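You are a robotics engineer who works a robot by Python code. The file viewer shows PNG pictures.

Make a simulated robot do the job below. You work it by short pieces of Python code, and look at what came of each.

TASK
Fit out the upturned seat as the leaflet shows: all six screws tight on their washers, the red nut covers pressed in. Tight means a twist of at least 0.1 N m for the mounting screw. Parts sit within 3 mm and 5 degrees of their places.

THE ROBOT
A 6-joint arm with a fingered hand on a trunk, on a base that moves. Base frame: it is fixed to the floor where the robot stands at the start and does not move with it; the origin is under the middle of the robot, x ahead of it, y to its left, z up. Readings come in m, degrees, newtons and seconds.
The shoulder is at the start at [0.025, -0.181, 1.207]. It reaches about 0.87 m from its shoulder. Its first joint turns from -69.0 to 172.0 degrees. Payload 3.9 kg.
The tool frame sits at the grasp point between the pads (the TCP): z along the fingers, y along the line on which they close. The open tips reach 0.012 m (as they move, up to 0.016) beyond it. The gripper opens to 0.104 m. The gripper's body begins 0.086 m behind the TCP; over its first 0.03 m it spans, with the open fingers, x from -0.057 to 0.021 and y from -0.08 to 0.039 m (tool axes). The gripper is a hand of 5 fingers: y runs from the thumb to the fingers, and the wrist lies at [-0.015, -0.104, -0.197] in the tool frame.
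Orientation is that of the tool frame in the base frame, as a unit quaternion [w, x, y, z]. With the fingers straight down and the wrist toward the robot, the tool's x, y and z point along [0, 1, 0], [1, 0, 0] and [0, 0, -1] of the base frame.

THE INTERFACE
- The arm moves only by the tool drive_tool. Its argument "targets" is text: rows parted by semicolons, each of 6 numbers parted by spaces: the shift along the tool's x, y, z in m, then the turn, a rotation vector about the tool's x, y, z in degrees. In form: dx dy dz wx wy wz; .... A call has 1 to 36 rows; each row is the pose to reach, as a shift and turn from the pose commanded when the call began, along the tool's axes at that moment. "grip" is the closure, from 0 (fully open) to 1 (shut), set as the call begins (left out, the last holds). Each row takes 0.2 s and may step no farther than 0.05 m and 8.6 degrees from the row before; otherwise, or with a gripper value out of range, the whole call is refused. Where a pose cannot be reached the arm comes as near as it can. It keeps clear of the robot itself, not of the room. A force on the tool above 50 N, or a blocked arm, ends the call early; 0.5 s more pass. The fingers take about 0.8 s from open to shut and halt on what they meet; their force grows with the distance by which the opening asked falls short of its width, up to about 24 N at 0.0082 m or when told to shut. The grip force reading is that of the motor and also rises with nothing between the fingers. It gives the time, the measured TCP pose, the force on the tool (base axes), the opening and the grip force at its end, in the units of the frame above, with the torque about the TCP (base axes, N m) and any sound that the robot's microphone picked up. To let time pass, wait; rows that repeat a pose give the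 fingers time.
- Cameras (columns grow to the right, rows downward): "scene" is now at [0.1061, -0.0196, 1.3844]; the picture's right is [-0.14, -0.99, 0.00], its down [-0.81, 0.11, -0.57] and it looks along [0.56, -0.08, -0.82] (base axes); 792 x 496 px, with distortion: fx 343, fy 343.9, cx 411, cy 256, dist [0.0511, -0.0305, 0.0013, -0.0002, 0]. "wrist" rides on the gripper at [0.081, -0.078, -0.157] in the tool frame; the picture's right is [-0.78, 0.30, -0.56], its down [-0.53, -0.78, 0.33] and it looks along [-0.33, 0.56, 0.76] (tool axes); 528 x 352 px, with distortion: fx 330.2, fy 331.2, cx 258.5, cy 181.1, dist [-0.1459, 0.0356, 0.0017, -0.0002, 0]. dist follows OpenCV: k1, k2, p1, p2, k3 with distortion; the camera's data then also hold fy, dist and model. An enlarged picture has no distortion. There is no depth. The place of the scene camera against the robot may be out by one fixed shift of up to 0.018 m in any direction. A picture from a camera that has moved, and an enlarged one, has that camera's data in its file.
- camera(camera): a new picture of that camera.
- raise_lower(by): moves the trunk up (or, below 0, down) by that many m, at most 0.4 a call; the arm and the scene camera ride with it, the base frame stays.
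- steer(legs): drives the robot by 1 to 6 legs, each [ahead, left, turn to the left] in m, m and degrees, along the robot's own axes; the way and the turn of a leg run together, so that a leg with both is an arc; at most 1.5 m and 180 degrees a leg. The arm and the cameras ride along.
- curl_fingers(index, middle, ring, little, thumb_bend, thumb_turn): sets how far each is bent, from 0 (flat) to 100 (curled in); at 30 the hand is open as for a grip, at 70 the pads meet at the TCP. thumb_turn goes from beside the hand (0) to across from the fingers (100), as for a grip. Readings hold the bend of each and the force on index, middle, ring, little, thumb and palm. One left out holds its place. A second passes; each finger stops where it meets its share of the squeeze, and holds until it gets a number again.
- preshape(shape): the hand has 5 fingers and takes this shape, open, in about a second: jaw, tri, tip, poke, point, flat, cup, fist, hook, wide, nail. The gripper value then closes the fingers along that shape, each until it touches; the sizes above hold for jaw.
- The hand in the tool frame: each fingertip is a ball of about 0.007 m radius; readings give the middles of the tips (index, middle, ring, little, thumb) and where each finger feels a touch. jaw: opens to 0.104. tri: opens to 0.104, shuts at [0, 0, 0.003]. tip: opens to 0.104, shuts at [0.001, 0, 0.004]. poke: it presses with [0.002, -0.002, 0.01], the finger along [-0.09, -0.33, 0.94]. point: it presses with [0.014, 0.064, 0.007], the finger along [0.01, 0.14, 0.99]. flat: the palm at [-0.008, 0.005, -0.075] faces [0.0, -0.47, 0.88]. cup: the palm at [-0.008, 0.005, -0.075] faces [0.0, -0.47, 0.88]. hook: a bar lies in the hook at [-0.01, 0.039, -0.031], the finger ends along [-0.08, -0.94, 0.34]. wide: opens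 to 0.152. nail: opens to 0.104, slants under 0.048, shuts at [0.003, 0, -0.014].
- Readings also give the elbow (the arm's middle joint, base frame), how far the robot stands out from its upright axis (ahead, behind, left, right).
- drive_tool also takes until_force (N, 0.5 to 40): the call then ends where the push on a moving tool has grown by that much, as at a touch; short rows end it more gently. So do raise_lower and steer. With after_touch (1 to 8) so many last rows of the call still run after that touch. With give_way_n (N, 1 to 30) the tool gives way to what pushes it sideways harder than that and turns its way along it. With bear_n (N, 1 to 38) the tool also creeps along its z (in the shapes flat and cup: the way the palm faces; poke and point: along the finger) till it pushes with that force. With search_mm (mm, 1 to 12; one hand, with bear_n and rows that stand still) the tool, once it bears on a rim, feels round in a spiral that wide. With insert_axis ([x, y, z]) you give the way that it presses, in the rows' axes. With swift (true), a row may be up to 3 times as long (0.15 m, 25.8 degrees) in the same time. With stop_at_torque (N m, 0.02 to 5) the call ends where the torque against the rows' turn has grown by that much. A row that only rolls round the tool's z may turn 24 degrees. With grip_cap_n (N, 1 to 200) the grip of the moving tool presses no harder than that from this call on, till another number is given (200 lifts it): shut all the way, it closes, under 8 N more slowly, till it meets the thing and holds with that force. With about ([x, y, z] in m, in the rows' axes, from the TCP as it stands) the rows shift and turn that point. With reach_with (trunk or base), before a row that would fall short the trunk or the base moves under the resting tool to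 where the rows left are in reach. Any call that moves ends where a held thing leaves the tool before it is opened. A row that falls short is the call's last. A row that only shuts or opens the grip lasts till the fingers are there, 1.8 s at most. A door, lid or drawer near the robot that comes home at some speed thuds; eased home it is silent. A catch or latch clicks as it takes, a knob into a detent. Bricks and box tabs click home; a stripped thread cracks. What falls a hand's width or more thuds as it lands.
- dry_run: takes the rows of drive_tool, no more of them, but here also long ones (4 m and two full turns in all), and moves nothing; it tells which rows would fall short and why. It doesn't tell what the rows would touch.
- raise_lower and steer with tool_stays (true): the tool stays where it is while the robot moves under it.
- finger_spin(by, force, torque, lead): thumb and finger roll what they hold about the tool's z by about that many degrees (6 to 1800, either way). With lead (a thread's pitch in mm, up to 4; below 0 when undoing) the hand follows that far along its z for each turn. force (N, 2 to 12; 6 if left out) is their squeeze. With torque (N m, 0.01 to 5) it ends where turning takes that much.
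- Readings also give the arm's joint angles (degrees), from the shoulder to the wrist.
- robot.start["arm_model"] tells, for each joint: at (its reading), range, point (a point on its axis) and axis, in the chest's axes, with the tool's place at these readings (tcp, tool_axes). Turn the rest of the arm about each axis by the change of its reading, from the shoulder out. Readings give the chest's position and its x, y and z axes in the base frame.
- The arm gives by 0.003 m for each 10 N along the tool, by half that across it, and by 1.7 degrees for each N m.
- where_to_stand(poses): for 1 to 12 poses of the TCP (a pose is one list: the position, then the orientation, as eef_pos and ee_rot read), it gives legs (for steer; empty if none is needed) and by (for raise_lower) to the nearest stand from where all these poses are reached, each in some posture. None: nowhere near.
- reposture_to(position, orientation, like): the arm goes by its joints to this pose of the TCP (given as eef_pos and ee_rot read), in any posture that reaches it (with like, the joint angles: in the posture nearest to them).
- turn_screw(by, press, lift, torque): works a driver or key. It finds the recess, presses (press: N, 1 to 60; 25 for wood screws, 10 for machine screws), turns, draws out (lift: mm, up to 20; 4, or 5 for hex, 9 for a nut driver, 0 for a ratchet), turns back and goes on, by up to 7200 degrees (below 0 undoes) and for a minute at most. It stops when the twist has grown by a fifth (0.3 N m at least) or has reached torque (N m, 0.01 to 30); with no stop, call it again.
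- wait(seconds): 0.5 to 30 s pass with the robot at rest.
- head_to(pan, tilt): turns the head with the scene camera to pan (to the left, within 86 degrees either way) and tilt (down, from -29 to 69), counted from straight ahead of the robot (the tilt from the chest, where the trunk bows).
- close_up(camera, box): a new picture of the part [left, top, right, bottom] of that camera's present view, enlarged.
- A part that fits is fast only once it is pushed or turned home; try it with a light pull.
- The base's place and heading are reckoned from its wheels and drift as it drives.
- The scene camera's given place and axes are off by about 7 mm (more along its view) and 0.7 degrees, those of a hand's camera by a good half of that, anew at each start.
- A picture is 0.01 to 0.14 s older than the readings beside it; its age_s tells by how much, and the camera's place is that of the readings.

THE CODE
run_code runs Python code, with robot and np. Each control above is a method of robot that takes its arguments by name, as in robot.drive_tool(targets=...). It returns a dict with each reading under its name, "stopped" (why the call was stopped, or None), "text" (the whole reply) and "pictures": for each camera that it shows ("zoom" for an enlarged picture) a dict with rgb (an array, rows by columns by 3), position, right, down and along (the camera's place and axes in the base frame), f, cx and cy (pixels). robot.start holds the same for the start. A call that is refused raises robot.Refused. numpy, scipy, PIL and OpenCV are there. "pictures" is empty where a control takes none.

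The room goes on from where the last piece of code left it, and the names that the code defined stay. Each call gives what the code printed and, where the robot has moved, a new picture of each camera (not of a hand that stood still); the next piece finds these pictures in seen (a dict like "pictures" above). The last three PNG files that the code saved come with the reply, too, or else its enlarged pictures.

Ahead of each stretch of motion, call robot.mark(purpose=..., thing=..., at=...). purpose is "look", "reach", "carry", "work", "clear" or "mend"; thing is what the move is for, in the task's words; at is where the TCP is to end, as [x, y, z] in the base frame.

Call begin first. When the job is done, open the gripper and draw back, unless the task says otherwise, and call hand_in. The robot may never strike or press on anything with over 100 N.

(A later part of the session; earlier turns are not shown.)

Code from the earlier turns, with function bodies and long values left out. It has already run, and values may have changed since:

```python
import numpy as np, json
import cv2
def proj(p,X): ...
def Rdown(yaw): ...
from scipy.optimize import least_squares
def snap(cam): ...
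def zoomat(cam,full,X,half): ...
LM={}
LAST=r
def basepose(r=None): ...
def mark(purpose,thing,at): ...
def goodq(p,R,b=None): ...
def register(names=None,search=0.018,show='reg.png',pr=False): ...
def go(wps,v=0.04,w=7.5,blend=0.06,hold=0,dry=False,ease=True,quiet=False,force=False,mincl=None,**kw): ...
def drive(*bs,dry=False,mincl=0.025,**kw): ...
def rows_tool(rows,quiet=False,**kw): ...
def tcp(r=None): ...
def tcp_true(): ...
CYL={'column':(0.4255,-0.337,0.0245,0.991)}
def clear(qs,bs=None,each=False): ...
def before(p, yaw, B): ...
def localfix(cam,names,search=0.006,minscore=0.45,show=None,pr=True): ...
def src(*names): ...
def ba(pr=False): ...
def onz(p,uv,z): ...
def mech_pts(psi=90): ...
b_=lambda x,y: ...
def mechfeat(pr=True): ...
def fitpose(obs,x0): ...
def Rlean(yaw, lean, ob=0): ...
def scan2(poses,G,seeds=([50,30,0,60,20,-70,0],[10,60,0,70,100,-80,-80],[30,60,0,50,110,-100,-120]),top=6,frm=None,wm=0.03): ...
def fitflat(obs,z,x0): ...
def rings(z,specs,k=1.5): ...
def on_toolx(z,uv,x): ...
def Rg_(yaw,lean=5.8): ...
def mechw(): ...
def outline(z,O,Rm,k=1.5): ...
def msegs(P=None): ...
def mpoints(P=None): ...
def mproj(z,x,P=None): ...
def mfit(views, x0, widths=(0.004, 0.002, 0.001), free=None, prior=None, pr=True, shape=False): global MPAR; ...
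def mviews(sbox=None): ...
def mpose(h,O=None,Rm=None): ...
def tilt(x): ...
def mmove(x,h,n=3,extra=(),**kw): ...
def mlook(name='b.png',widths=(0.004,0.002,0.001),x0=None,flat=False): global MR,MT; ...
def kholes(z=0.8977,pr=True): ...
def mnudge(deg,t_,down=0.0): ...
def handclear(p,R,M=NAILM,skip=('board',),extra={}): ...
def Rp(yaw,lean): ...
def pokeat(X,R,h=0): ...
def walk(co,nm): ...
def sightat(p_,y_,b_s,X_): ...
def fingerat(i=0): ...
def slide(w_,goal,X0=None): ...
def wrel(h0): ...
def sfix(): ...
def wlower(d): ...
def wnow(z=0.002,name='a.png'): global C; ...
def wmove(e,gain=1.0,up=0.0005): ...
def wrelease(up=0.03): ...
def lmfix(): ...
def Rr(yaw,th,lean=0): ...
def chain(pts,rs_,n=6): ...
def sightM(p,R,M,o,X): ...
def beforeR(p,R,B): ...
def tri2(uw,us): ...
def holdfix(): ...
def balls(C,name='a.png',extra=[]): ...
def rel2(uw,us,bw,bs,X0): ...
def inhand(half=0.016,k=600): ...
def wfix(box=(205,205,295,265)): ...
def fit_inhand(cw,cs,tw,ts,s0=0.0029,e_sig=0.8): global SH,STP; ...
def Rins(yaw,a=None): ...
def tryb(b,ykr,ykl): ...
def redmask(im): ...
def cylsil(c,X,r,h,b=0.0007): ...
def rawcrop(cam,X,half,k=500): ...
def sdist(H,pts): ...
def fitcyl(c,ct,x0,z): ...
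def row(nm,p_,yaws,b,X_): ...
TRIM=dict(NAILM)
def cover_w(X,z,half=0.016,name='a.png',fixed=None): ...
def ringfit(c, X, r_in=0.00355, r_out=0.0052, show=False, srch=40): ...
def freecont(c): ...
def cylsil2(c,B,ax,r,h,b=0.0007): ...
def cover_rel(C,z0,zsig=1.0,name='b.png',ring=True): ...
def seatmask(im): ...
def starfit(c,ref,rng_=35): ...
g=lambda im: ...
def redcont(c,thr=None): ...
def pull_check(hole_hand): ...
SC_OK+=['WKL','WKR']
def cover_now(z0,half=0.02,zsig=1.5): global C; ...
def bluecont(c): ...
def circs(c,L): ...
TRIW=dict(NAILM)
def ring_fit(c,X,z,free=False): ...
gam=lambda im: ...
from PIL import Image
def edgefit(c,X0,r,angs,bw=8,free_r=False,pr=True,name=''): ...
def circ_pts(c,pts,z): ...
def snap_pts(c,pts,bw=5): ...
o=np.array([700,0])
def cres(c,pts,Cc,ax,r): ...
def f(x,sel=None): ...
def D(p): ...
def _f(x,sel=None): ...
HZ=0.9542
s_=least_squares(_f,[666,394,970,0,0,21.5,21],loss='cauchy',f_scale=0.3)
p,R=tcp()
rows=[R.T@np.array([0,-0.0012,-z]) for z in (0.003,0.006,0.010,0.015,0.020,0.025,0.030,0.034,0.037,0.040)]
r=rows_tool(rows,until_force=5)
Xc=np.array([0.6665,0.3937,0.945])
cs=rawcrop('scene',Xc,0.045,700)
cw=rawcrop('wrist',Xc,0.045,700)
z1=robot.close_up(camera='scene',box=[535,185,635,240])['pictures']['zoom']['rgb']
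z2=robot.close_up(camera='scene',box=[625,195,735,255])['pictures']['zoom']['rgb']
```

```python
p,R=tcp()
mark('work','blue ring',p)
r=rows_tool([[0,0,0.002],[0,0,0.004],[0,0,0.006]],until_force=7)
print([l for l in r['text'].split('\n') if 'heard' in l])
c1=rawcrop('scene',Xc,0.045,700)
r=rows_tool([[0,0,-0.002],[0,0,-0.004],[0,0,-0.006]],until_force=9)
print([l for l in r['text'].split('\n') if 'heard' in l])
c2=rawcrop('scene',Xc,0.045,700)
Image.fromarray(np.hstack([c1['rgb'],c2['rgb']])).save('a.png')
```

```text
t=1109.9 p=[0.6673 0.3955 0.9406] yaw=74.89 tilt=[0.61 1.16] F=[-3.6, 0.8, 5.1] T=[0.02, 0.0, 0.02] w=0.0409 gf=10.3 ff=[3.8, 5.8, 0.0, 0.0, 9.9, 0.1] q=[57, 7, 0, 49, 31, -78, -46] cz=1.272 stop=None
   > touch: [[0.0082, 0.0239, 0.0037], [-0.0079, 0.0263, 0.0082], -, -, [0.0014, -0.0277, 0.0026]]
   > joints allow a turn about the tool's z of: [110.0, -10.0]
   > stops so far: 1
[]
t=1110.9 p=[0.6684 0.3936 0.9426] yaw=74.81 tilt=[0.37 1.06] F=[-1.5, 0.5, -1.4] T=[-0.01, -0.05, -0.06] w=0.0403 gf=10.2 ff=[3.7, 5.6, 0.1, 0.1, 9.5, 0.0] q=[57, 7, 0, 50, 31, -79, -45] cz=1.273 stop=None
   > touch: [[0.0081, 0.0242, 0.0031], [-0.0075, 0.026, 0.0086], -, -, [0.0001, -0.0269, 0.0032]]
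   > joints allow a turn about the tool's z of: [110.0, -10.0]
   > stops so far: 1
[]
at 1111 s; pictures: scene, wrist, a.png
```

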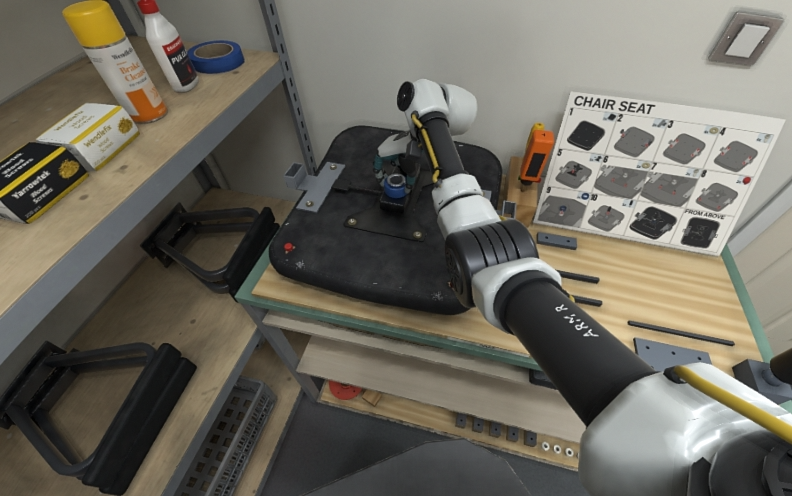

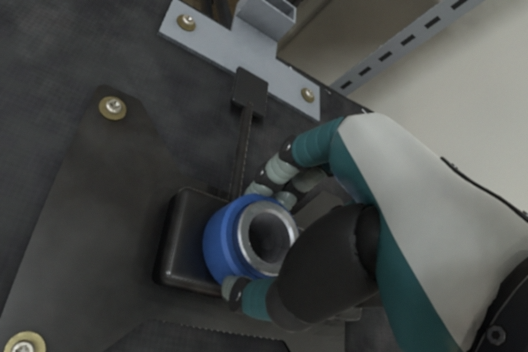

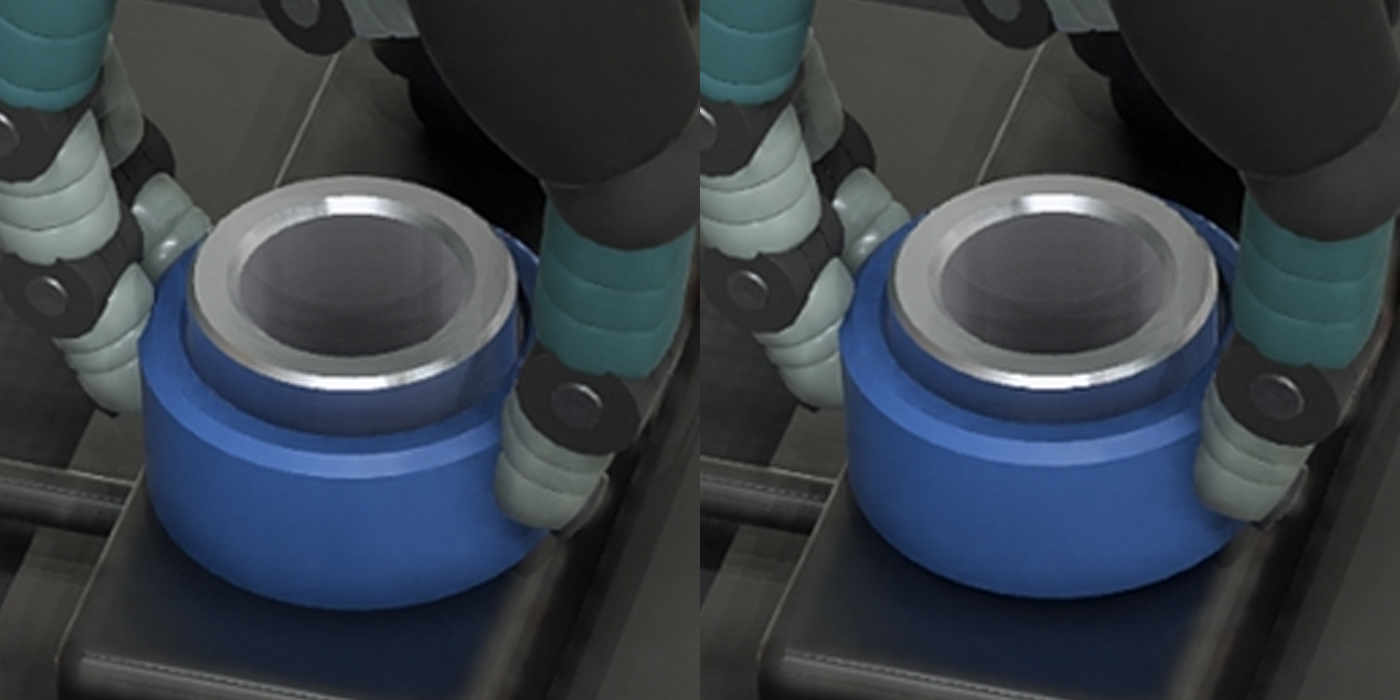

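```python
p,R=tcp()
mark('work','blue ring',p-[0,0,0.004])
r=rows_tool([[0,0,z] for z in (0.002,0.003,0.004,0.005,0.006,0.008,0.010,0.012,0.014)],until_force=15,grip=1.0,grip_cap_n=22)
print([l for l in r['text'].split('\n') if 'heard' in l]);print(r['fingertips'])
c1=rawcrop('scene',Xc,0.045,700);c2=rawcrop('wrist',Xc,0.045,700)
Image.fromarray(np.hstack([c1['rgb'],c2['rgb']])).save('a.png')
```

```text
t=1113.5 p=[0.6675 0.3949 0.9403] yaw=75.04 tilt=[0.53 1.16] F=[-4.7, -0.8, 4.0] T=[-0.03, 0.01, 0.05] w=0.0361 gf=21.8 ff=[10.5, 11.4, 0.0, 0.1, 22.9, 0.0] q=[57, 7, 0, 49, 31, -78, -46] cz=1.272 stop=stopped in row 9: the force on the tool changed by as much as was asked; the commanded pose now lies on the row's line, as far along as the tool got
   > touch: [[0.0086, 0.0238, 0.0037], [-0.0048, 0.0258, 0.0101], -, -, [0.0016, -0.0271, 0.0037]]
   > joints allow a turn about the tool's z of: [110.0, -10.0]
   > stops so far: 1
   > stopped in row 9: the force on the tool changed by as much as was asked; the commanded pose now lies on the row's line, as far along as the tool got
[]
[[0.0079, 0.0254, 0.0042], [-0.0085, 0.0283, 0.0041], [-0.0265, -0.0039, -0.0662], [-0.0368, -0.0048, -0.0711], [0.0006, -0.0285, 0.0031]]
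at 1114 s; pictures: scene, wrist, a.png
```

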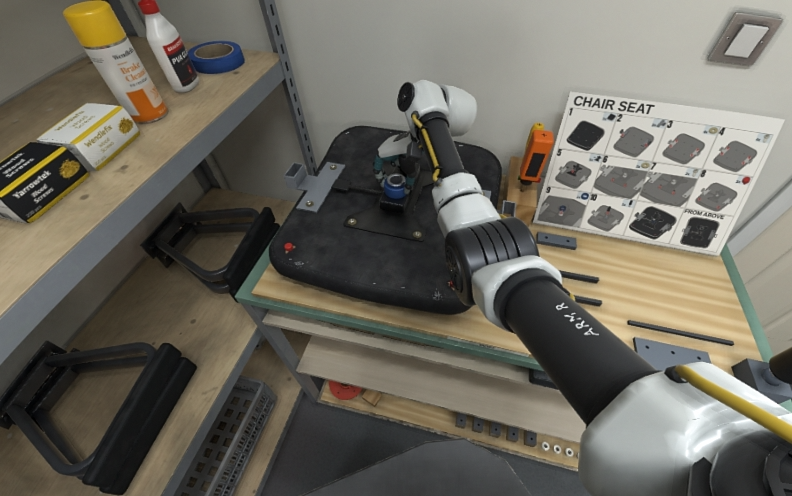

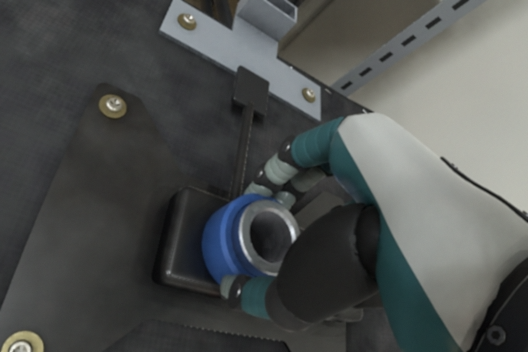

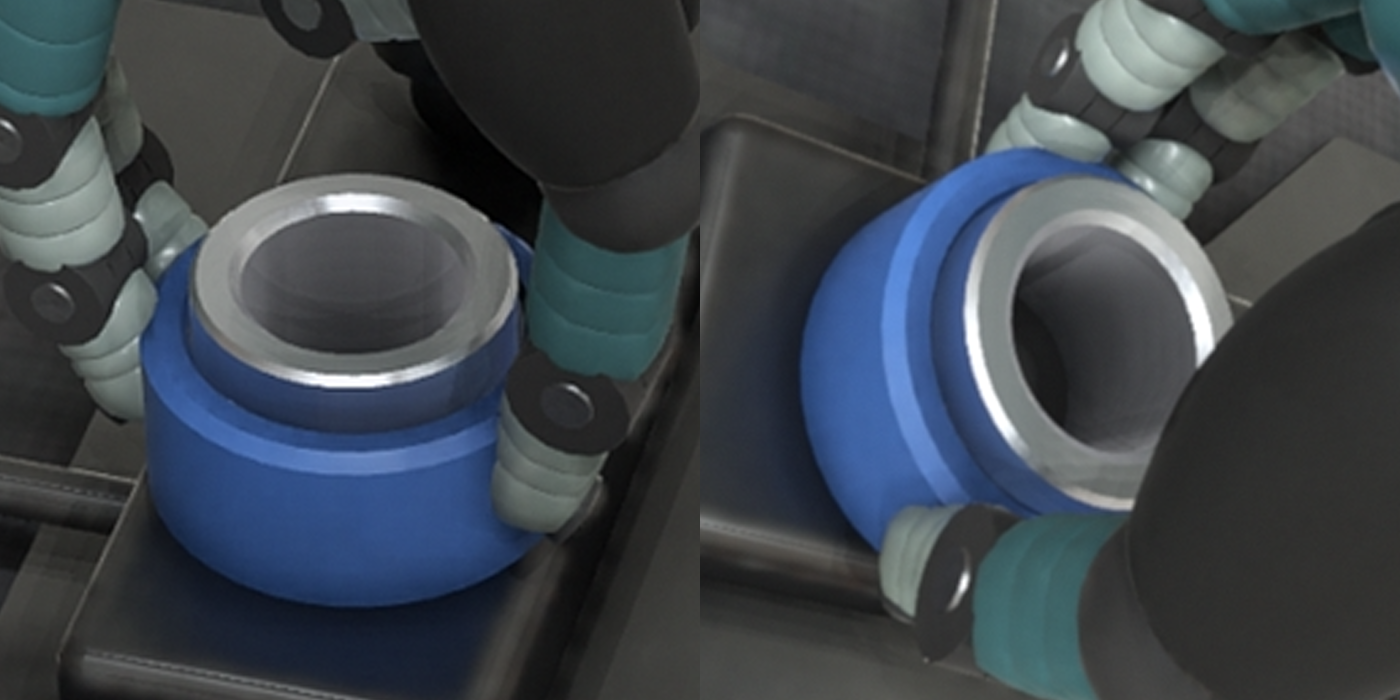

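```python
p,R=tcp()
mark('work','blue ring',p+[0,0,0.004])
r=rows_tool([[0,0,-0.002],[0,0,-0.004],[0,0,-0.006],[0,0,-0.006],[0,0,-0.006]],until_force=9)
print(r['text'])
c2=rawcrop('scene',Xc,0.045,700)
Image.fromarray(np.hstack([c1['rgb'],c2['rgb']])).save('a.png')
```

```text
t=1114.7 p=[0.6679 0.3943 0.9424] yaw=74.99 tilt=[0.54 1.27] F=[-2.6, 0.2, -1.4] T=[-0.01, -0.02, 0.06] w=0.0362 gf=21.8 ff=[10.6, 11.6, 0.0, 0.0, 21.3, 0.0] q=[57, 7, 0, 50, 31, -79, -45] cz=1.272 stop=None
   > mean force: [-2.56, 0.05, -1.01]
   > touch: [[0.009, 0.024, 0.0041], [-0.0053, 0.0254, 0.0104], -, -, [0.001, -0.0266, 0.0024]]
   > joints allow a turn about the tool's z of: [110.0, -10.0]
   > stops so far: 1
clock: 1114.7
eef_pos: [0.6697, 0.3996, 0.9439]
ee_rot: [0.004, 0.126, 0.992, 0.012]
force: [-2.6, 0.2, -1.4]
mean force: [-2.56, 0.05, -1.01]
wrist_torque: [-0.01, -0.02, 0.06]
grip_width: 0.0362
grip_force: 21.8
shape: tri
bend: [56.0, 54.0, 100.0, 100.0, 55.0, 100.0]
finger forces: [10.6, 11.6, 0.0, 0.0, 21.3, 0.0]
fingertips: [[0.0079, 0.0254, 0.0042], [-0.0087, 0.0283, 0.0045], [-0.0265, -0.0039, -0.0662], [-0.0368, -0.0048, -0.0711], [0.0009, -0.0277, 0.0026]]
touch: [[0.009, 0.024, 0.0041], [-0.0053, 0.0254, 0.0104], -, -, [0.001, -0.0266, 0.0024]]
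joint angles: [56.8, 7.0, 0.0, 50.3, 31.1, -78.7, -45.2]
elbow: [0.3582, 0.1932, 1.1119]
joints allow a turn about the tool's z of: [110.0, -10.0]
trunk travel left (down, up): [-0.376, 0.082]
robot x, y, heading: [-0.0159, 0.2041, 34.0]
stands out: [0.737, 0.307, 0.284, 0.356]
chest position: [-0.0354, 0.1889, 1.2722]
chest axes: [[0.829, 0.5588, -0.0208], [-0.5589, 0.8292, 0.0021], [0.0184, 0.0099, 0.9998]]
head pan, tilt: [-19.9, 50.0]
stops so far: 1
at 1115 s; pictures: scene, wrist, a.png
```

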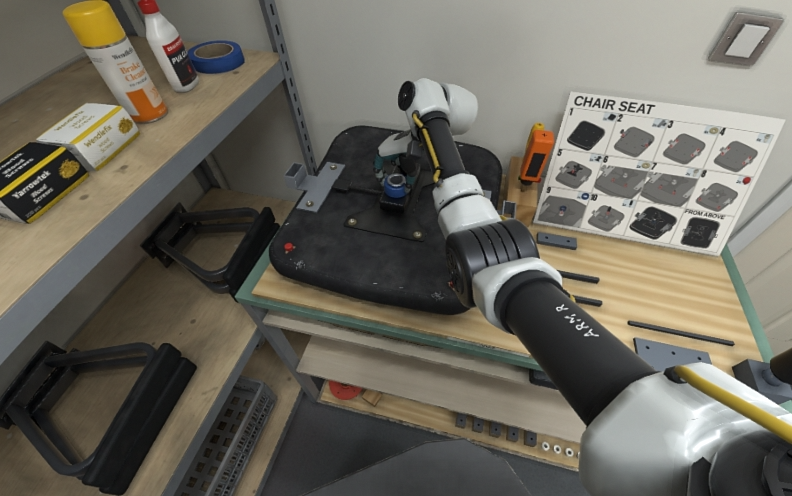

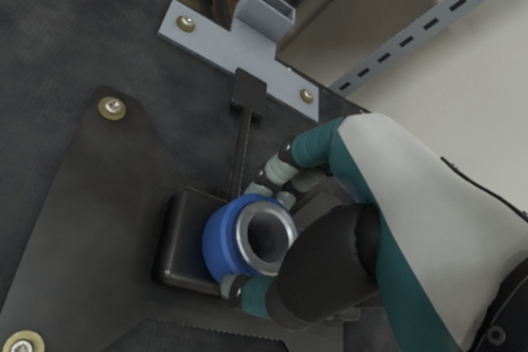

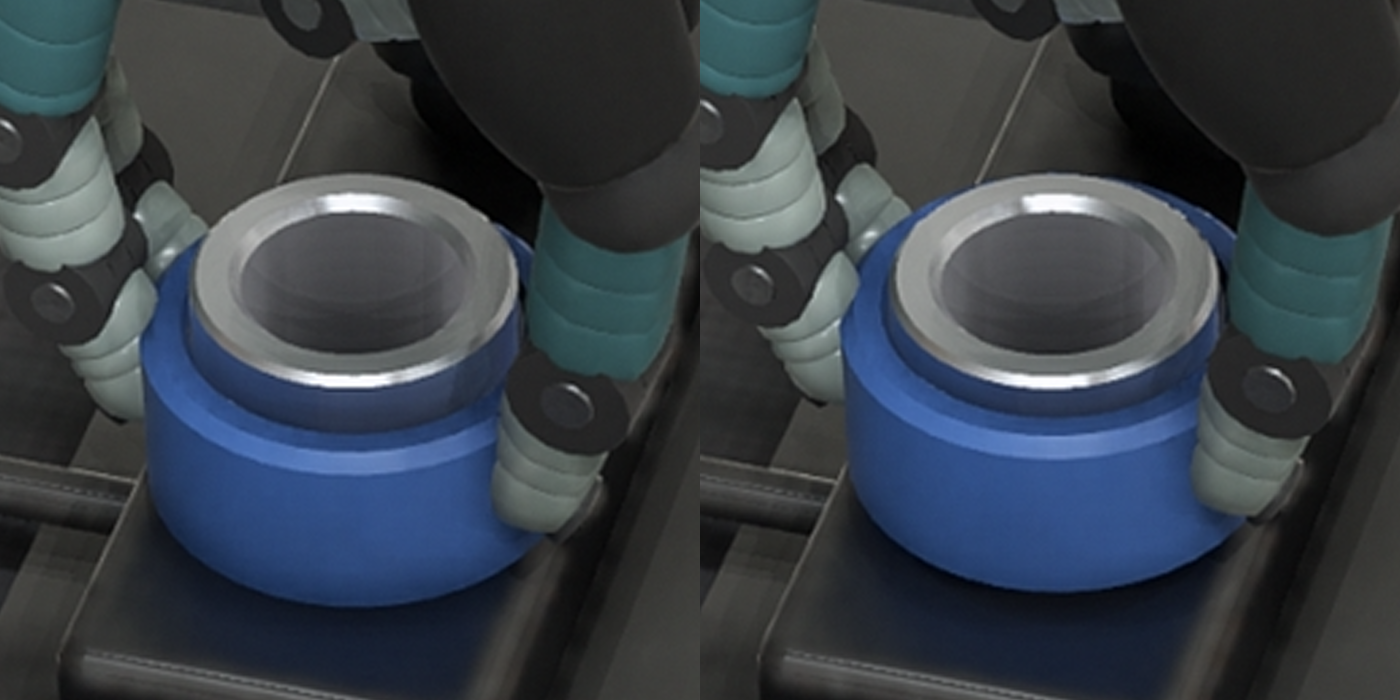

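```python
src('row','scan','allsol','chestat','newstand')
COLP=np.array([0.4255,-0.337,0.956])
print(basepose())
for b in [None,(-0.02,0.207,0),(-0.02,0.207,15),(-0.02,0.1,15),(-0.02,0.0,0),(-0.02,0.1,0)]:
    print(b)
    for nm_,p_ in (('pick',COLP),('pickhi',COLP+[0,0,0.07]),('hubhi',np.array([0.6665,0.394,1.11])),('hublo',np.array([0.6665,0.394,1.06]))):
        out=[]
        for y in range(-90,121,15):
            q,m=goodq(p_,y,b);out.append('%d:%d'%(y,m) if m>-99 else '%d:-'%y)
        print('  ',nm_,' '.join(out))
```

```text
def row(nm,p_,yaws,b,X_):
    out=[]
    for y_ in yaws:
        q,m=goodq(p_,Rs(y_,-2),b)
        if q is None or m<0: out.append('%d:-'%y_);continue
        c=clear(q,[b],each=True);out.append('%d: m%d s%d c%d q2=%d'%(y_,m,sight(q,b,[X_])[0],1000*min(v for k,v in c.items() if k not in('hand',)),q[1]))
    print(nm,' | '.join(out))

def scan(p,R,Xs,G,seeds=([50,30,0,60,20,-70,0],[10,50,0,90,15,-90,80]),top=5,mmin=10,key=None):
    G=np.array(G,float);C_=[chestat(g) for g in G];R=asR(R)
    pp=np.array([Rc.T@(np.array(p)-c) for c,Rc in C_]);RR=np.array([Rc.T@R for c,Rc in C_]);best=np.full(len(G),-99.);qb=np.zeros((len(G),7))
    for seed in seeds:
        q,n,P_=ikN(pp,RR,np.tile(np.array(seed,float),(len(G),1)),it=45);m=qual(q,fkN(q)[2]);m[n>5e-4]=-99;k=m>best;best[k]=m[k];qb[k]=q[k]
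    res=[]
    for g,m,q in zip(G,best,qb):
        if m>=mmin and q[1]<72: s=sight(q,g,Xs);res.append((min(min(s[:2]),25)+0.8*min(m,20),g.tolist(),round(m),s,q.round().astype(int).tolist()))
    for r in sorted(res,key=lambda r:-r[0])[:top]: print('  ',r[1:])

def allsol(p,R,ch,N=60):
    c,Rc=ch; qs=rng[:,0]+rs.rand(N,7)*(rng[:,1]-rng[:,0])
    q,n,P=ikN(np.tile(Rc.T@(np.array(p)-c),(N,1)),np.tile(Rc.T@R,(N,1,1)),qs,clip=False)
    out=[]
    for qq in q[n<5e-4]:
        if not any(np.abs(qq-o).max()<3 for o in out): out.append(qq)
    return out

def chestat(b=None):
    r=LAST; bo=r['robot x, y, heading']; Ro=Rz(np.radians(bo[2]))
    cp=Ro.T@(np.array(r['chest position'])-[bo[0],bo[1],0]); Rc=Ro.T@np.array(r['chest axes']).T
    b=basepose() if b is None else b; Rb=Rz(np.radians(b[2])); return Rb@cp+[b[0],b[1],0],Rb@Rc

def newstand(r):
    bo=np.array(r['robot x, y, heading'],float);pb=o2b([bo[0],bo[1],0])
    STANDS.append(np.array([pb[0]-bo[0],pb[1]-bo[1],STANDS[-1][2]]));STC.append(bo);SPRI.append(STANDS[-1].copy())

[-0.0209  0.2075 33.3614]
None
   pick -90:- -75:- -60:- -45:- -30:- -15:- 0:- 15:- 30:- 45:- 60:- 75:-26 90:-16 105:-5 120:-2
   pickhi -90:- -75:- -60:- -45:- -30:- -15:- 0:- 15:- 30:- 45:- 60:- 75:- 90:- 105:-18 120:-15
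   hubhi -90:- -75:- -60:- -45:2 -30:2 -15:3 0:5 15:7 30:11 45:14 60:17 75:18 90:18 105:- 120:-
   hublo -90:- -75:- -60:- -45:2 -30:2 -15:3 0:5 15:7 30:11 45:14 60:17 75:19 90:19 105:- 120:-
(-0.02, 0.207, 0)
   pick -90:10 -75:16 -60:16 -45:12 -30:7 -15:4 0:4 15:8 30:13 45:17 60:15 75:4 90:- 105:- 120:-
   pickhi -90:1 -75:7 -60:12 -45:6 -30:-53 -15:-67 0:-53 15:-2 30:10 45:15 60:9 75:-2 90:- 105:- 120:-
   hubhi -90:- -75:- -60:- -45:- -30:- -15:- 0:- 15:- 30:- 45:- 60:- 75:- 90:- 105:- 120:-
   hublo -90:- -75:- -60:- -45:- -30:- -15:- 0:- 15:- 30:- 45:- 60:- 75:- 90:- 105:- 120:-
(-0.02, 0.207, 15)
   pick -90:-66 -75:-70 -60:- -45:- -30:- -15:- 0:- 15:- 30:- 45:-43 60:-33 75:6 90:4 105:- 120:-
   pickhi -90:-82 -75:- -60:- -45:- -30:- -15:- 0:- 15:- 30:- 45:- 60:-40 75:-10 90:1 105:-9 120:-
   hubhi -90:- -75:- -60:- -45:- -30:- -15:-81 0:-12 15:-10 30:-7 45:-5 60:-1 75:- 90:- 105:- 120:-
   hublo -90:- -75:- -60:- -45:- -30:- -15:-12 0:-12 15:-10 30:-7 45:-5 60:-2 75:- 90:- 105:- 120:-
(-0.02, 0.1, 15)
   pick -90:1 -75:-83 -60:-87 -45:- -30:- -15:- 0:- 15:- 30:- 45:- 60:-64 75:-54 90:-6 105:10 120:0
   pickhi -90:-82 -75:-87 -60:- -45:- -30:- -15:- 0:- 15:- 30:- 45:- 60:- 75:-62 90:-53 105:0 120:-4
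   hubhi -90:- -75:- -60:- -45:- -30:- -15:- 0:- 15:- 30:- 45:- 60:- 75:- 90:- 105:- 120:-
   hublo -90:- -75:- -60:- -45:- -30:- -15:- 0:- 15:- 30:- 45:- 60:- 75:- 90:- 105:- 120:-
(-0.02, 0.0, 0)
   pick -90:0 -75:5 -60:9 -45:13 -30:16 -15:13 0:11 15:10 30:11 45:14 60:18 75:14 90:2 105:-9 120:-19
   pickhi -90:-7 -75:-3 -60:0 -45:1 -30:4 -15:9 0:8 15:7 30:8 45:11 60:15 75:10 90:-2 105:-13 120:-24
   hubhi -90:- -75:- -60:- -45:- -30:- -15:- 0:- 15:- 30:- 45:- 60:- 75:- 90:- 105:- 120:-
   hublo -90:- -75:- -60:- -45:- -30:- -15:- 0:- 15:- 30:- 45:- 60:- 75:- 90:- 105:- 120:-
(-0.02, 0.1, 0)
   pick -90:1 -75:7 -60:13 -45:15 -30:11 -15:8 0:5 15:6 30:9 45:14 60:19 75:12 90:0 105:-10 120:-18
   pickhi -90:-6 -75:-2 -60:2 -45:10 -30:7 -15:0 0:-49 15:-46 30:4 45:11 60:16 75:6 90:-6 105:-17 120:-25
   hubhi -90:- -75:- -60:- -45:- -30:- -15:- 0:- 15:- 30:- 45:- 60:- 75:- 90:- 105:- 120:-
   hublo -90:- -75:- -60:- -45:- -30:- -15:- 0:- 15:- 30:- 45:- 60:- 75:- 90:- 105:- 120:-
at 1115 s; pictures: none, as the robot has not moved
```

```python
for b in [(-0.02,0.207,0),(-0.02,0.207,-5),(-0.02,0.207,-10),(-0.02,0.207,-15),(-0.02,0.16,0),(-0.02,0.16,-5)]:
    print(b)
    for nm_,p_ in (('pick',COLP),('pickhi',COLP+[0,0,0.075]),('top',COLP+[0,0,0.14])):
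        row('  '+nm_,p_,[15,30,45,60],np.array(b),COLP-[0,0,0.03])
z_=zoomat('scene',snap('scene'),[0.4255,-0.337,0.87],0.08)
Image.fromarray(z_['rgb']).save('a.png') if z_ else print('none')
print(LAST['joint angles'])
```

```text
(-0.02, 0.207, 0)
  pick 15: m6 s68 c86 q2=74 | 30: m12 s68 c86 q2=66 | 45: m17 s63 c86 q2=59 | 60: m15 s59 c86 q2=53
  pickhi 15:- | 30: m9 s109 c156 q2=74 | 45: m15 s109 c156 q2=64 | 60: m9 s101 c156 q2=56
  top 15:- | 30: m8 s109 c219 q2=76 | 45: m14 s109 c219 q2=65 | 60: m1 s94 c219 q2=56
(-0.02, 0.207, -5)
  pick 15: m16 s67 c86 q2=56 | 30: m19 s68 c86 q2=53 | 45: m20 s63 c86 q2=48 | 60: m11 s59 c86 q2=43
  pickhi 15: m14 s119 c156 q2=61 | 30: m18 s119 c156 q2=57 | 45: m16 s116 c156 q2=52 | 60: m4 s84 c156 q2=46
  top 15: m13 s119 c219 q2=62 | 30: m17 s119 c219 q2=58 | 45: m9 s109 c219 q2=52 | 60:-
(-0.02, 0.207, -10)
  pick 15: m23 s67 c86 q2=44 | 30: m24 s68 c86 q2=42 | 45: m19 s63 c86 q2=39 | 60: m10 s51 c86 q2=35
  pickhi 15: m21 s116 c156 q2=47 | 30: m21 s113 c156 q2=45 | 45: m12 s94 c156 q2=41 | 60: m3 s62 c156 q2=37
  top 15: m20 s123 c219 q2=47 | 30: m14 s114 c219 q2=45 | 45: m5 s92 c219 q2=42 | 60:-
(-0.02, 0.207, -15)
  pick 15: m27 s66 c86 q2=34 | 30: m25 s68 c86 q2=33 | 45: m18 s64 c86 q2=31 | 60:-
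  pickhi 15: m24 s94 c156 q2=36 | 30: m17 s88 c156 q2=35 | 45: m10 s73 c156 q2=33 | 60: m7 s51 c156 q2=29
  top 15: m16 s93 c219 q2=36 | 30: m11 s89 c219 q2=35 | 45: m4 s71 c219 q2=33 | 60: m1 s57 c219 q2=29
(-0.02, 0.16, 0)
  pick 15: m3 s62 c86 q2=78 | 30: m9 s66 c86 q2=70 | 45: m15 s62 c86 q2=62 | 60: m19 s58 c86 q2=55
  pickhi 15:- | 30: m2 s111 c156 q2=82 | 45: m12 s111 c156 q2=68 | 60: m16 s111 c156 q2=59
  top 15:- | 30:- | 45: m12 s111 c219 q2=70 | 60: m8 s110 c219 q2=60
(-0.02, 0.16, -5)
  pick 15: m15 s61 c86 q2=55 | 30: m18 s66 c86 q2=53 | 45: m21 s62 c86 q2=49 | 60: m14 s57 c86 q2=45
  pickhi 15: m12 s109 c156 q2=62 | 30: m16 s120 c156 q2=58 | 45: m20 s116 c156 q2=53 | 60: m8 s112 c156 q2=48
  top 15: m11 s120 c219 q2=63 | 30: m15 s120 c219 q2=59 | 45: m13 s120 c219 q2=54 | 60: m1 s109 c212 q2=48
[56.8, 7.0, 0.0, 50.3, 31.1, -78.7, -45.2]
at 1115 s; pictures: a.png
```

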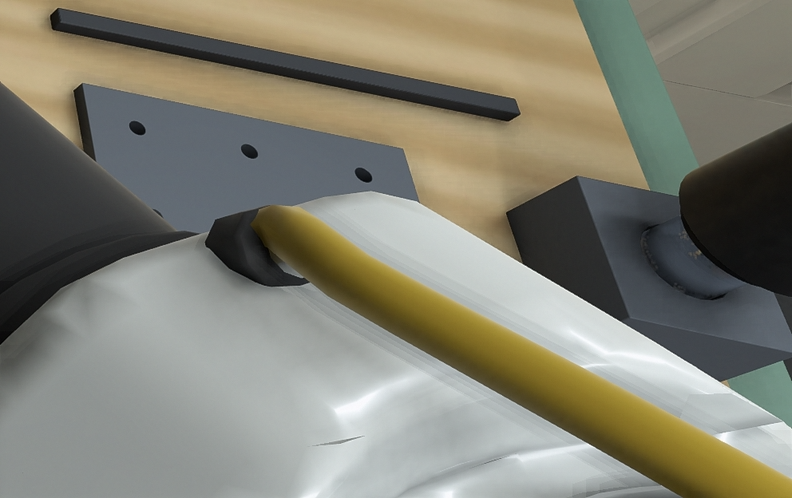

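```python
p,R=tcp()
mark('carry','blue ring',p-[0,0,0.003])
r=rows_tool([[0,0,0.002],[0,0,0.004],[0,0,0.005]],until_force=5)
p,R=tcp()
mark('clear','blue ring',p+[0,0,0.05])
r=rows_tool([[0,0,0]],grip=0.28)
print(r['fingertips'])
c1=rawcrop('scene',Xc,0.045,700);c2=rawcrop('wrist',Xc,0.045,700)
Image.fromarray(np.hstack([c1['rgb'],c2['rgb']])).save('a.png')
BC=np.array([-0.021,0.207,-8.0]);YC=27
pb,yb=before([0.4255,-0.337,1.075],YC,BC);print(pb,yb)
p,R=tcp()
Q=go([(p+[0,0,0.075],75),(np.r_[(p[:2]*0.7+pb[:2]*0.3),1.075],None),(pb,yb)],dry=True);print(clear(Q[3:],each=True),Q[:,1].max())
```

```text
t=1115.6 p=[0.6671 0.3941 0.9402] yaw=75.00 tilt=[0.55 1.28] F=[-3.0, 0.8, 1.3] T=[-0.03, 0.01, 0.0] w=0.0362 gf=22.2 ff=[10.8, 11.5, 0.0, 0.0, 21.7, 0.0] q=[57, 7, 0, 50, 31, -78, -46] cz=1.272 stop=None
   > touch: [[0.0091, 0.0244, 0.0039], [-0.0049, 0.0261, 0.0096], -, -, [0.0009, -0.0269, 0.0021]]
   > joints allow a turn about the tool's z of: [110.0, -10.0]
   > stops so far: 1
t=1117.0 p=[0.6681 0.3945 0.94  ] yaw=74.95 tilt=[0.58 1.26] F=[-0.1, -0.3, -0.3] T=[0.01, 0.0, 0.01] w=0.0737 gf=0.1 ff=[0.0, 0.1, 0.0, 0.0, 0.0, 0.1] q=[57, 7, 0, 50, 31, -78, -46] cz=1.273 stop=None
   > mean force: [-0.97, 0.15, 0.24]
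   > joints allow a turn about the tool's z of: [110.0, -10.0]
   > stops so far: 1
[[0.0086, 0.0443, 0.0038], [-0.0092, 0.0438, 0.0037], [-0.0252, -0.0073, -0.0569], [-0.036, -0.0087, -0.0618], [0.0005, -0.0459, 0.0035]]
[0.6738 0.0943 1.075 ] 68.36137054672076
rows 12, model err 0.0002, quality 13 (end 19), clearance 0.047 hand-knob at step 0, end q [43, 50, 0, 80, 69, -96, -35]
every row is in reach
{'upper': 0.163, 'elbow': 0.161, 'fore': 0.201, 'wrist': 0.166, 'hand': 0.11, 'cam': 0.2} 49.76302121903352
at 1117 s; pictures: scene, wrist, a.png
```

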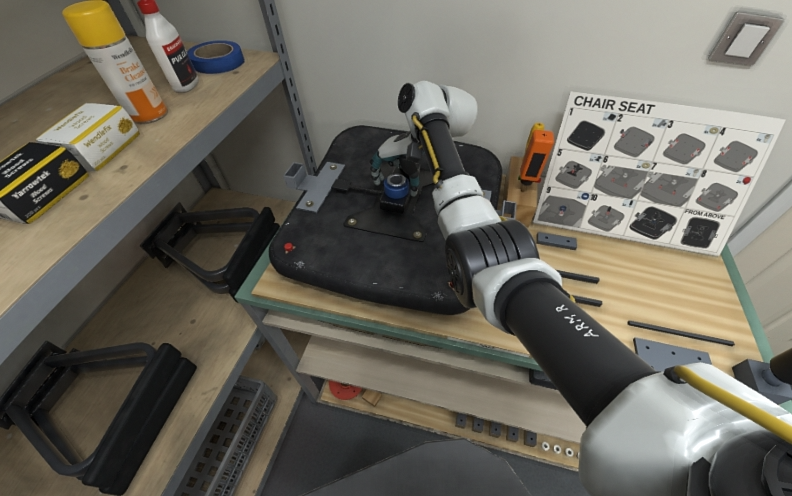

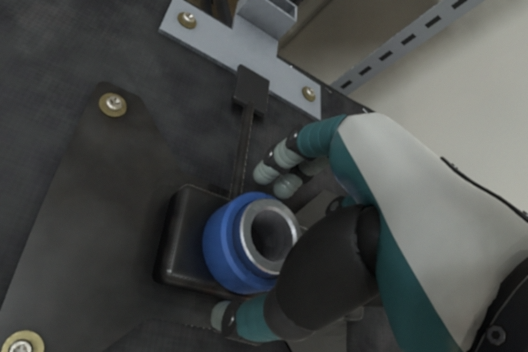

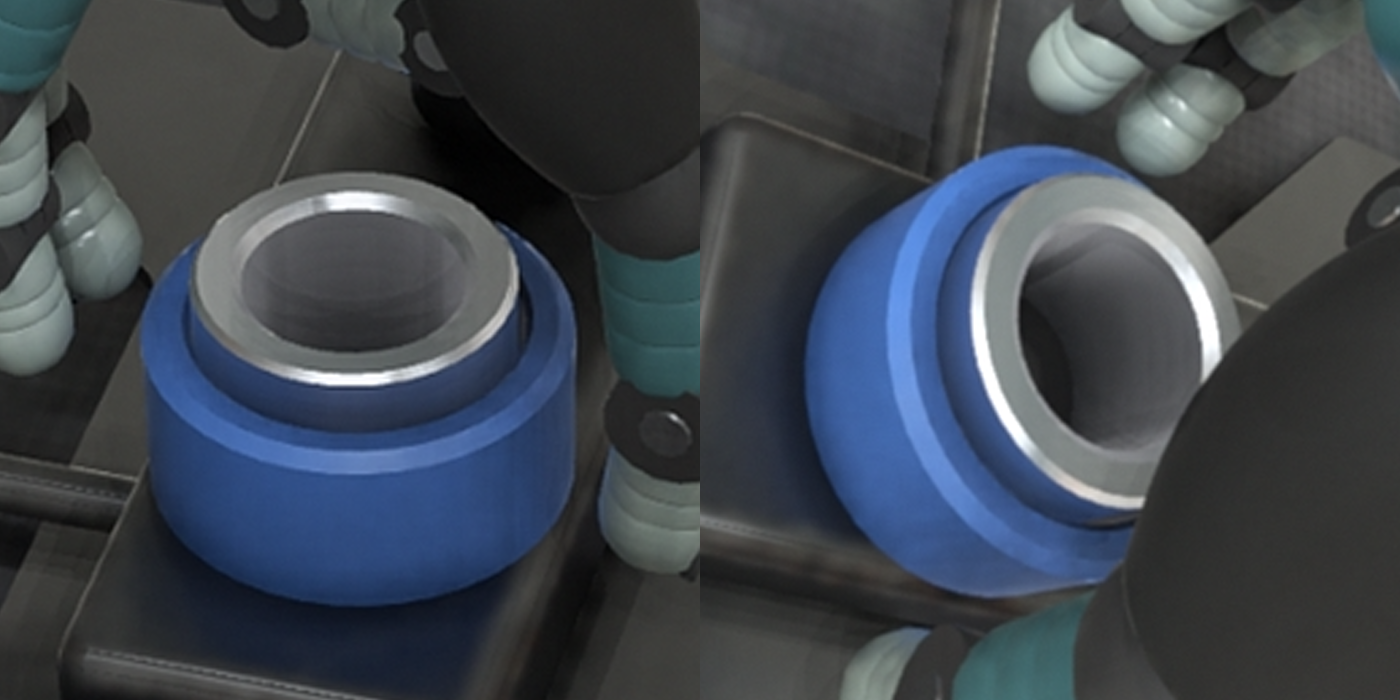

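```python
CYL['hub']=(0.6665,0.394,0.028,0.955)
mark('reach','gas column',[0.4255,-0.337,0.956])
p,R=tcp()
r=go([(p+[0,0,0.075],75),(np.r_[(p[:2]*0.7+pb[:2]*0.3),1.075],None),(pb,yb)],grip_cap_n=200)
drive(BC,dry=True)
```

```text
t=1119.8 p=[0.6747 0.0959 1.0736] yaw=68.54 tilt=[-0.04 -0.06] F=[0.3, -1.1, -0.3] T=[0.0, 0.0, 0.0] w=0.0737 gf=0.1 ff=[0.0, 0.1, 0.0, 0.0, 0.1, 0.0] q=[44, 49, 0, 82, 68, -97, -34] cz=1.272 stop=None
   > joints allow a turn about the tool's z of: [130.0, -30.0]
   > stops so far: 1
(array([-0.021,  0.207, -8.   ]),) sweep clearance 0.114 hand-driver at step 0, base max x -0.021, tcp x max 0.675 end [ 0.427 -0.336  1.074] yaw 27
at 1120 s; pictures: scene, wrist
```

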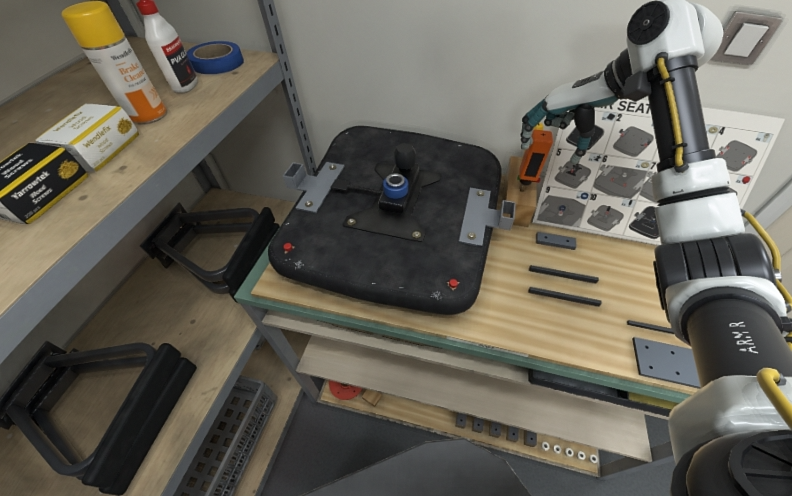

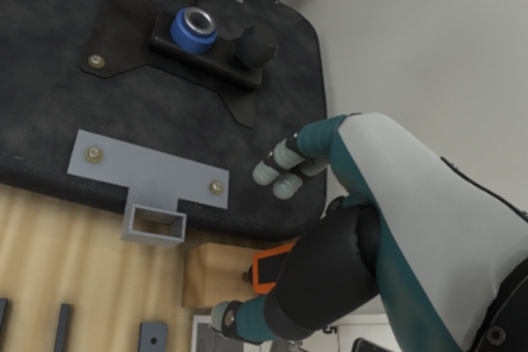

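```python
localfix('scene',SC_OK)
HREF2=rawcrop('scene',np.array([0.6665,0.394,0.95]),0.045,700)
Xh2,_,_=edgefit(HREF2,[0.6667,0.3941,HZ],0.021,np.r_[np.arange(-60,61,5),np.arange(120,241,5)],bw=8,name='hub s')
mark('reach','gas column',[0.4255,-0.337,0.956])
r=drive(BC)
register(show=None);ba(pr=False);print(basepose(),tcp()[0])
localfix('scene',SC_OK)
XC=np.array([0.4255,-0.337,0.92])
cs=rawcrop('scene',XC,0.11,700);cw=rawcrop('wrist',XC+[0,0,0.02],0.09,700)
Image.fromarray(np.hstack([cs['rgb'],cw['rgb']])).save('a.png')
```

```text
localfix scene ['o1', 'o2', 'o5', 'WKL', 'WKR'] e/sig [-1.1  0.9  1.9 -1.1 -0.1  0.5] max res 1.9
hub s [0.6671 0.3945 0.9542] 0.021 rms 0.19
sweep clearance 0.114 hand-driver at step 0, base max x -0.021, tcp x max 0.675 end [ 0.427 -0.336  1.074] yaw 27 | base [-0.0211  0.2043 -8.2386]
t=1122.3 p=[ 0.4233 -0.3391  1.0727] yaw=26.78 tilt=[-0.31  0.  ] F=[0.6, 0.0, -0.1] T=[0.03, -0.02, -0.02] w=0.0737 gf=0.1 ff=[0.0, 0.0, 0.0, 0.1, 0.0, 0.0] q=[44, 49, 0, 82, 68, -97, -34] cz=1.272 stop=None
   > stops so far: 1
registered on 7/7: shift at base [-3.3 -5.8] mm, turn 0.57 deg, rms 0.23 mm; out: []
[-0.0247  0.1988 -7.6769] [ 0.4251 -0.3403  1.0727]
localfix scene ['o1', 'o2', 'o3', 'o5', 'o6', 'WKL', 'WKR'] e/sig [-0.2 -0.2 -0.  -0.   0.1  0.2] max res 1.5
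at 1122 s; pictures: scene, wrist, a.png
```

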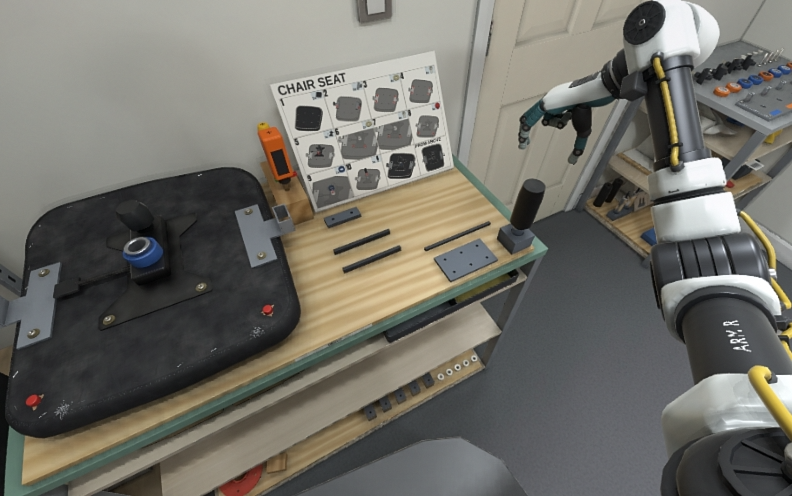

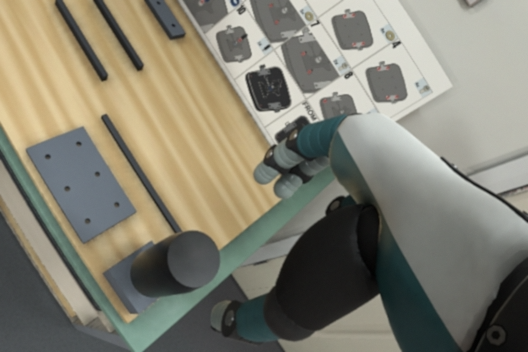

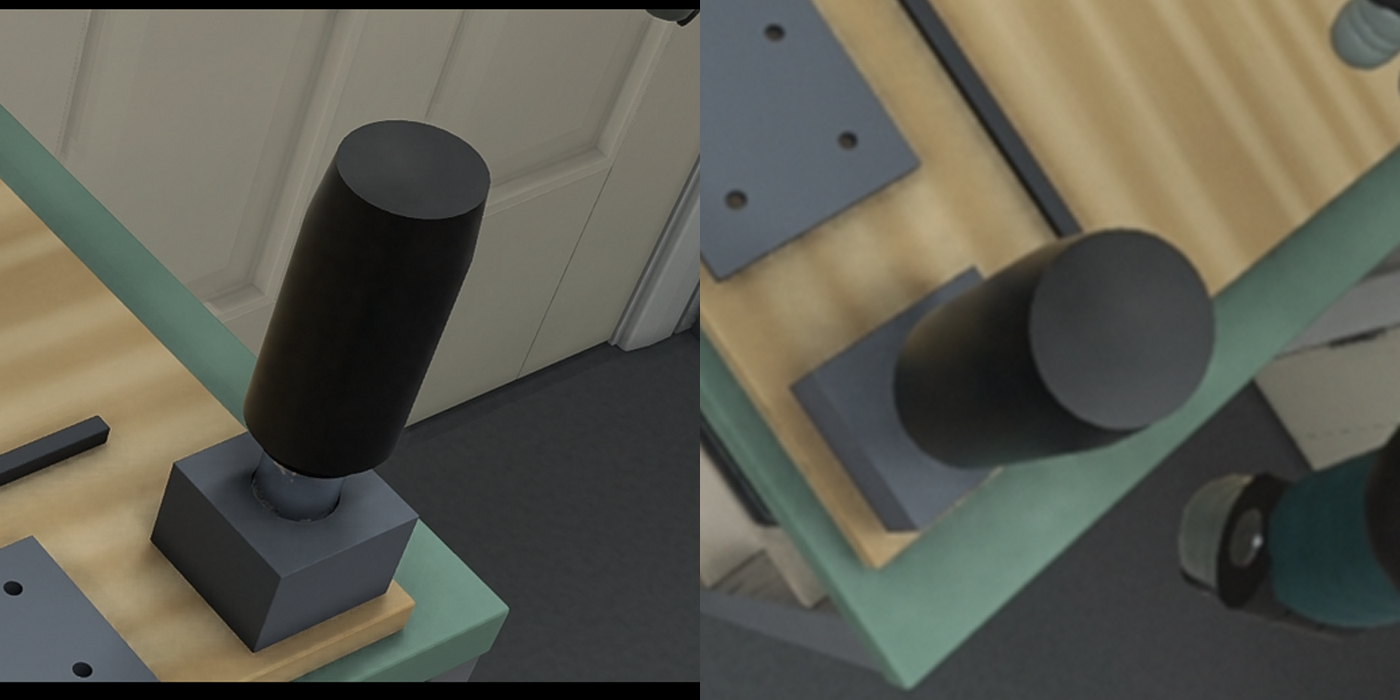

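```python
print([k for k in LM])
try: localfix('wrist',[k for k in LM if k.startswith('o') or k.startswith('h')])
except Exception as e: print(e)
cs=rawcrop('scene',XC,0.11,700);cw=rawcrop('wrist',XC+[0,0,0.02],0.09,700)
for z in (0.985,0.99,0.995):
    a_=edgefit(cs,onz(cs,(413,170),z),0.0225,np.arange(0,360,8),bw=10,free_r=True,name='s')
    b_=edgefit(cw,onz(cw,(422,330),z),0.0225,np.arange(0,360,8),bw=10,free_r=True,name='w')
ims=[]
for c in (cs,cw):
    im=gam(c['rgb']) if False else c['rgb'].copy()
    a=np.linspace(0,2*np.pi,50);ci=np.c_[np.cos(a),np.sin(a),0*a]
    for z,r_ in ((0.99,0.0225),(0.965,0.025),(0.877,0.025),(0.852,0.014)):
        for u in proj(c,np.array([0.4255,-0.337,z])+r_*ci): cv2.circle(im,(int(round(u[0])),int(round(u[1]))),1,(255,0,0),-1)
    ims.append(im)
Image.fromarray(np.hstack(ims)).save('a.png');print(tcp_true())
```

```text
['hLF', 'hLN', 'cL', 'mLN', 'mLF', 'mRF', 'hRF', 'hRN', 'mRN', 'cR', 'w1', 'w2', 'w5', 'w6', 'w3', 'w4', 'bLF', 'bLN', 'bRF', 'bRN', 'kF', 'kN', 's1', 's2', 's3', 's4', 's5', 's6', 'aRN', 'aRF', 'aLN', 'aLF', 'r1', 'r2', 'vRF', 'vRN', 'vLF', 'vLN', 'dh', 'aKL', 'aKR', 'vKL', 'vKR', 'o1', 'o2', 'o3', 'o5', 'o6', 'o4', 'WKL', 'WKR', 'WRN', 'WRF', 'WLN', 'WLF']
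localfix wrist ['o1', 'o2', 'o3', 'o5', 'o6', 'o4'] e/sig [ 1.5 -1.9 -0.5  0.7  0.6 -0. ] max res 0.7
s [ 0.4325 -0.3443  0.985 ] 0.0223 rms 0.27
w [ 0.4283 -0.337   0.985 ] 0.0225 rms 0.17
s [ 0.4285 -0.339   0.99  ] 0.0221 rms 0.28
w [ 0.426  -0.3364  0.99  ] 0.0221 rms 0.16
s [ 0.4246 -0.3338  0.995 ] 0.0219 rms 0.28
w [ 0.4238 -0.3358  0.995 ] 0.0216 rms 0.16
(array([ 0.4263, -0.3394,  1.0732]), array([[-0.4578,  0.889 ,  0.0001],
       [ 0.889 ,  0.4578,  0.0045],
       [ 0.0039,  0.0022, -1.    ]]))
at 1122 s; pictures: a.png
```

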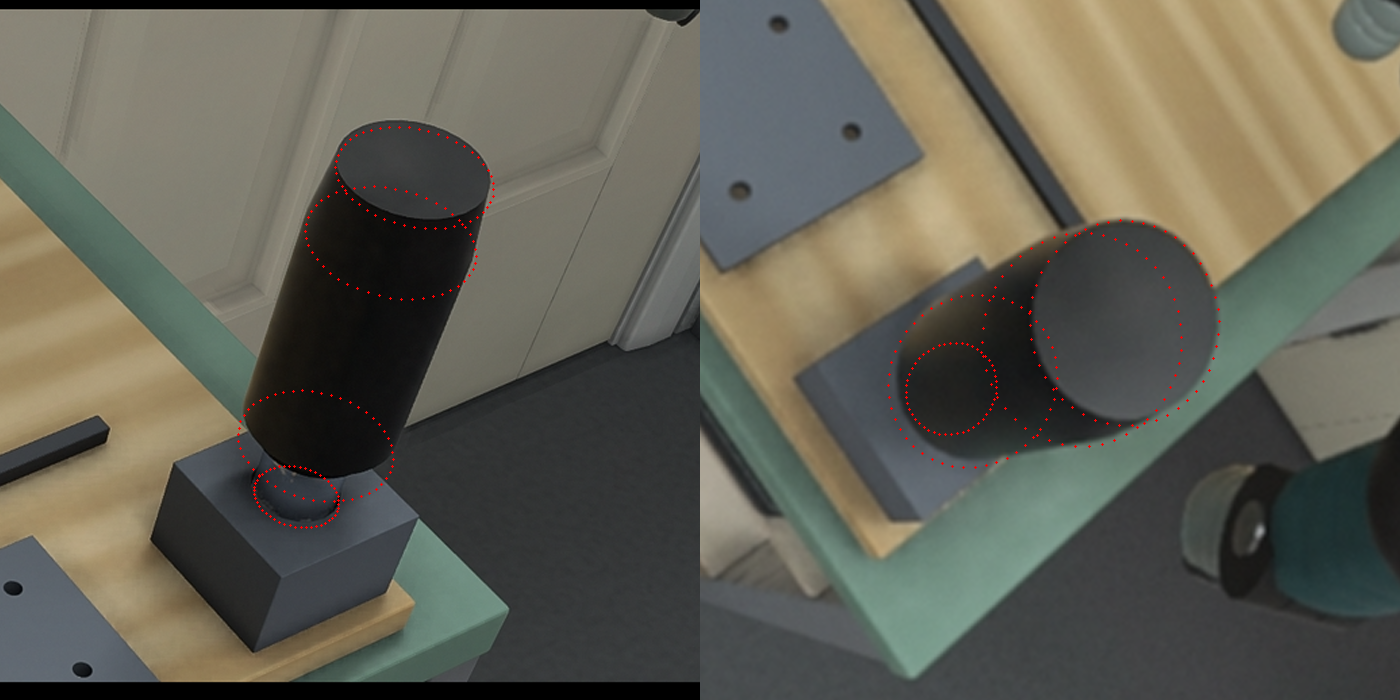

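```python
CYL['column']=(0.425,-0.336,0.0235,0.9935)
PG=np.array([0.425,-0.336,0.9555])
print(handclear(PG,Rdown(27),TRIM),handclear(PG,Rdown(27),TRIW))
CYL.pop('column')
mark('reach','gas column',PG)
pt,Rt=tcp_true();p,R=tcp();d=p-pt;print(d)
Q=go([(PG+d+[0,0,0.06],27),(PG+d,27)],v=0.03,dry=True)
r=go([(PG+d+[0,0,0.06],27),(PG+d+[0,0,0.022],27)],v=0.03)
localfix('scene',SC_OK)
cs=rawcrop('scene',PG+[0,0,0.02],0.07,700);cw=rawcrop('wrist',PG+[0,0,0.02],0.07,700)
Image.fromarray(np.hstack([cs['rgb'],cw['rgb']])).save('a.png')
```

```text
(np.float64(-0.009500000000000012), 'thumb', 'column') (np.float64(-0.005072528404706825), 'ring', 'column')
[-0.0012 -0.0008 -0.0004]
rows 6, model err 0.0001, quality 20 (end 23), clearance 0.165 hand-stand at step 5, end q [32, 46, 0, 77, 67, -84, -41]
every row is in reach
t=1123.6 p=[ 0.4235 -0.3383  0.9762] yaw=26.94 tilt=[ 0.06 -0.25] F=[-0.3, -0.8, 0.5] T=[0.05, 0.03, 0.02] w=0.0737 gf=0.0 ff=[0.1, 0.0, 0.0, 0.0, 0.0, 0.0] q=[32, 47, 0, 80, 67, -86, -38] cz=1.272 stop=None
   > joints allow a turn about the tool's z of: [160.0, -40.0]
   > stops so far: 1
localfix scene ['o1', 'o2', 'o3', 'o5', 'o6', 'WKL', 'WKR'] e/sig [-0.2 -0.2  0.1  0.2 -0.1 -0. ] max res 1.0
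at 1124 s; pictures: scene, wrist, a.png
```

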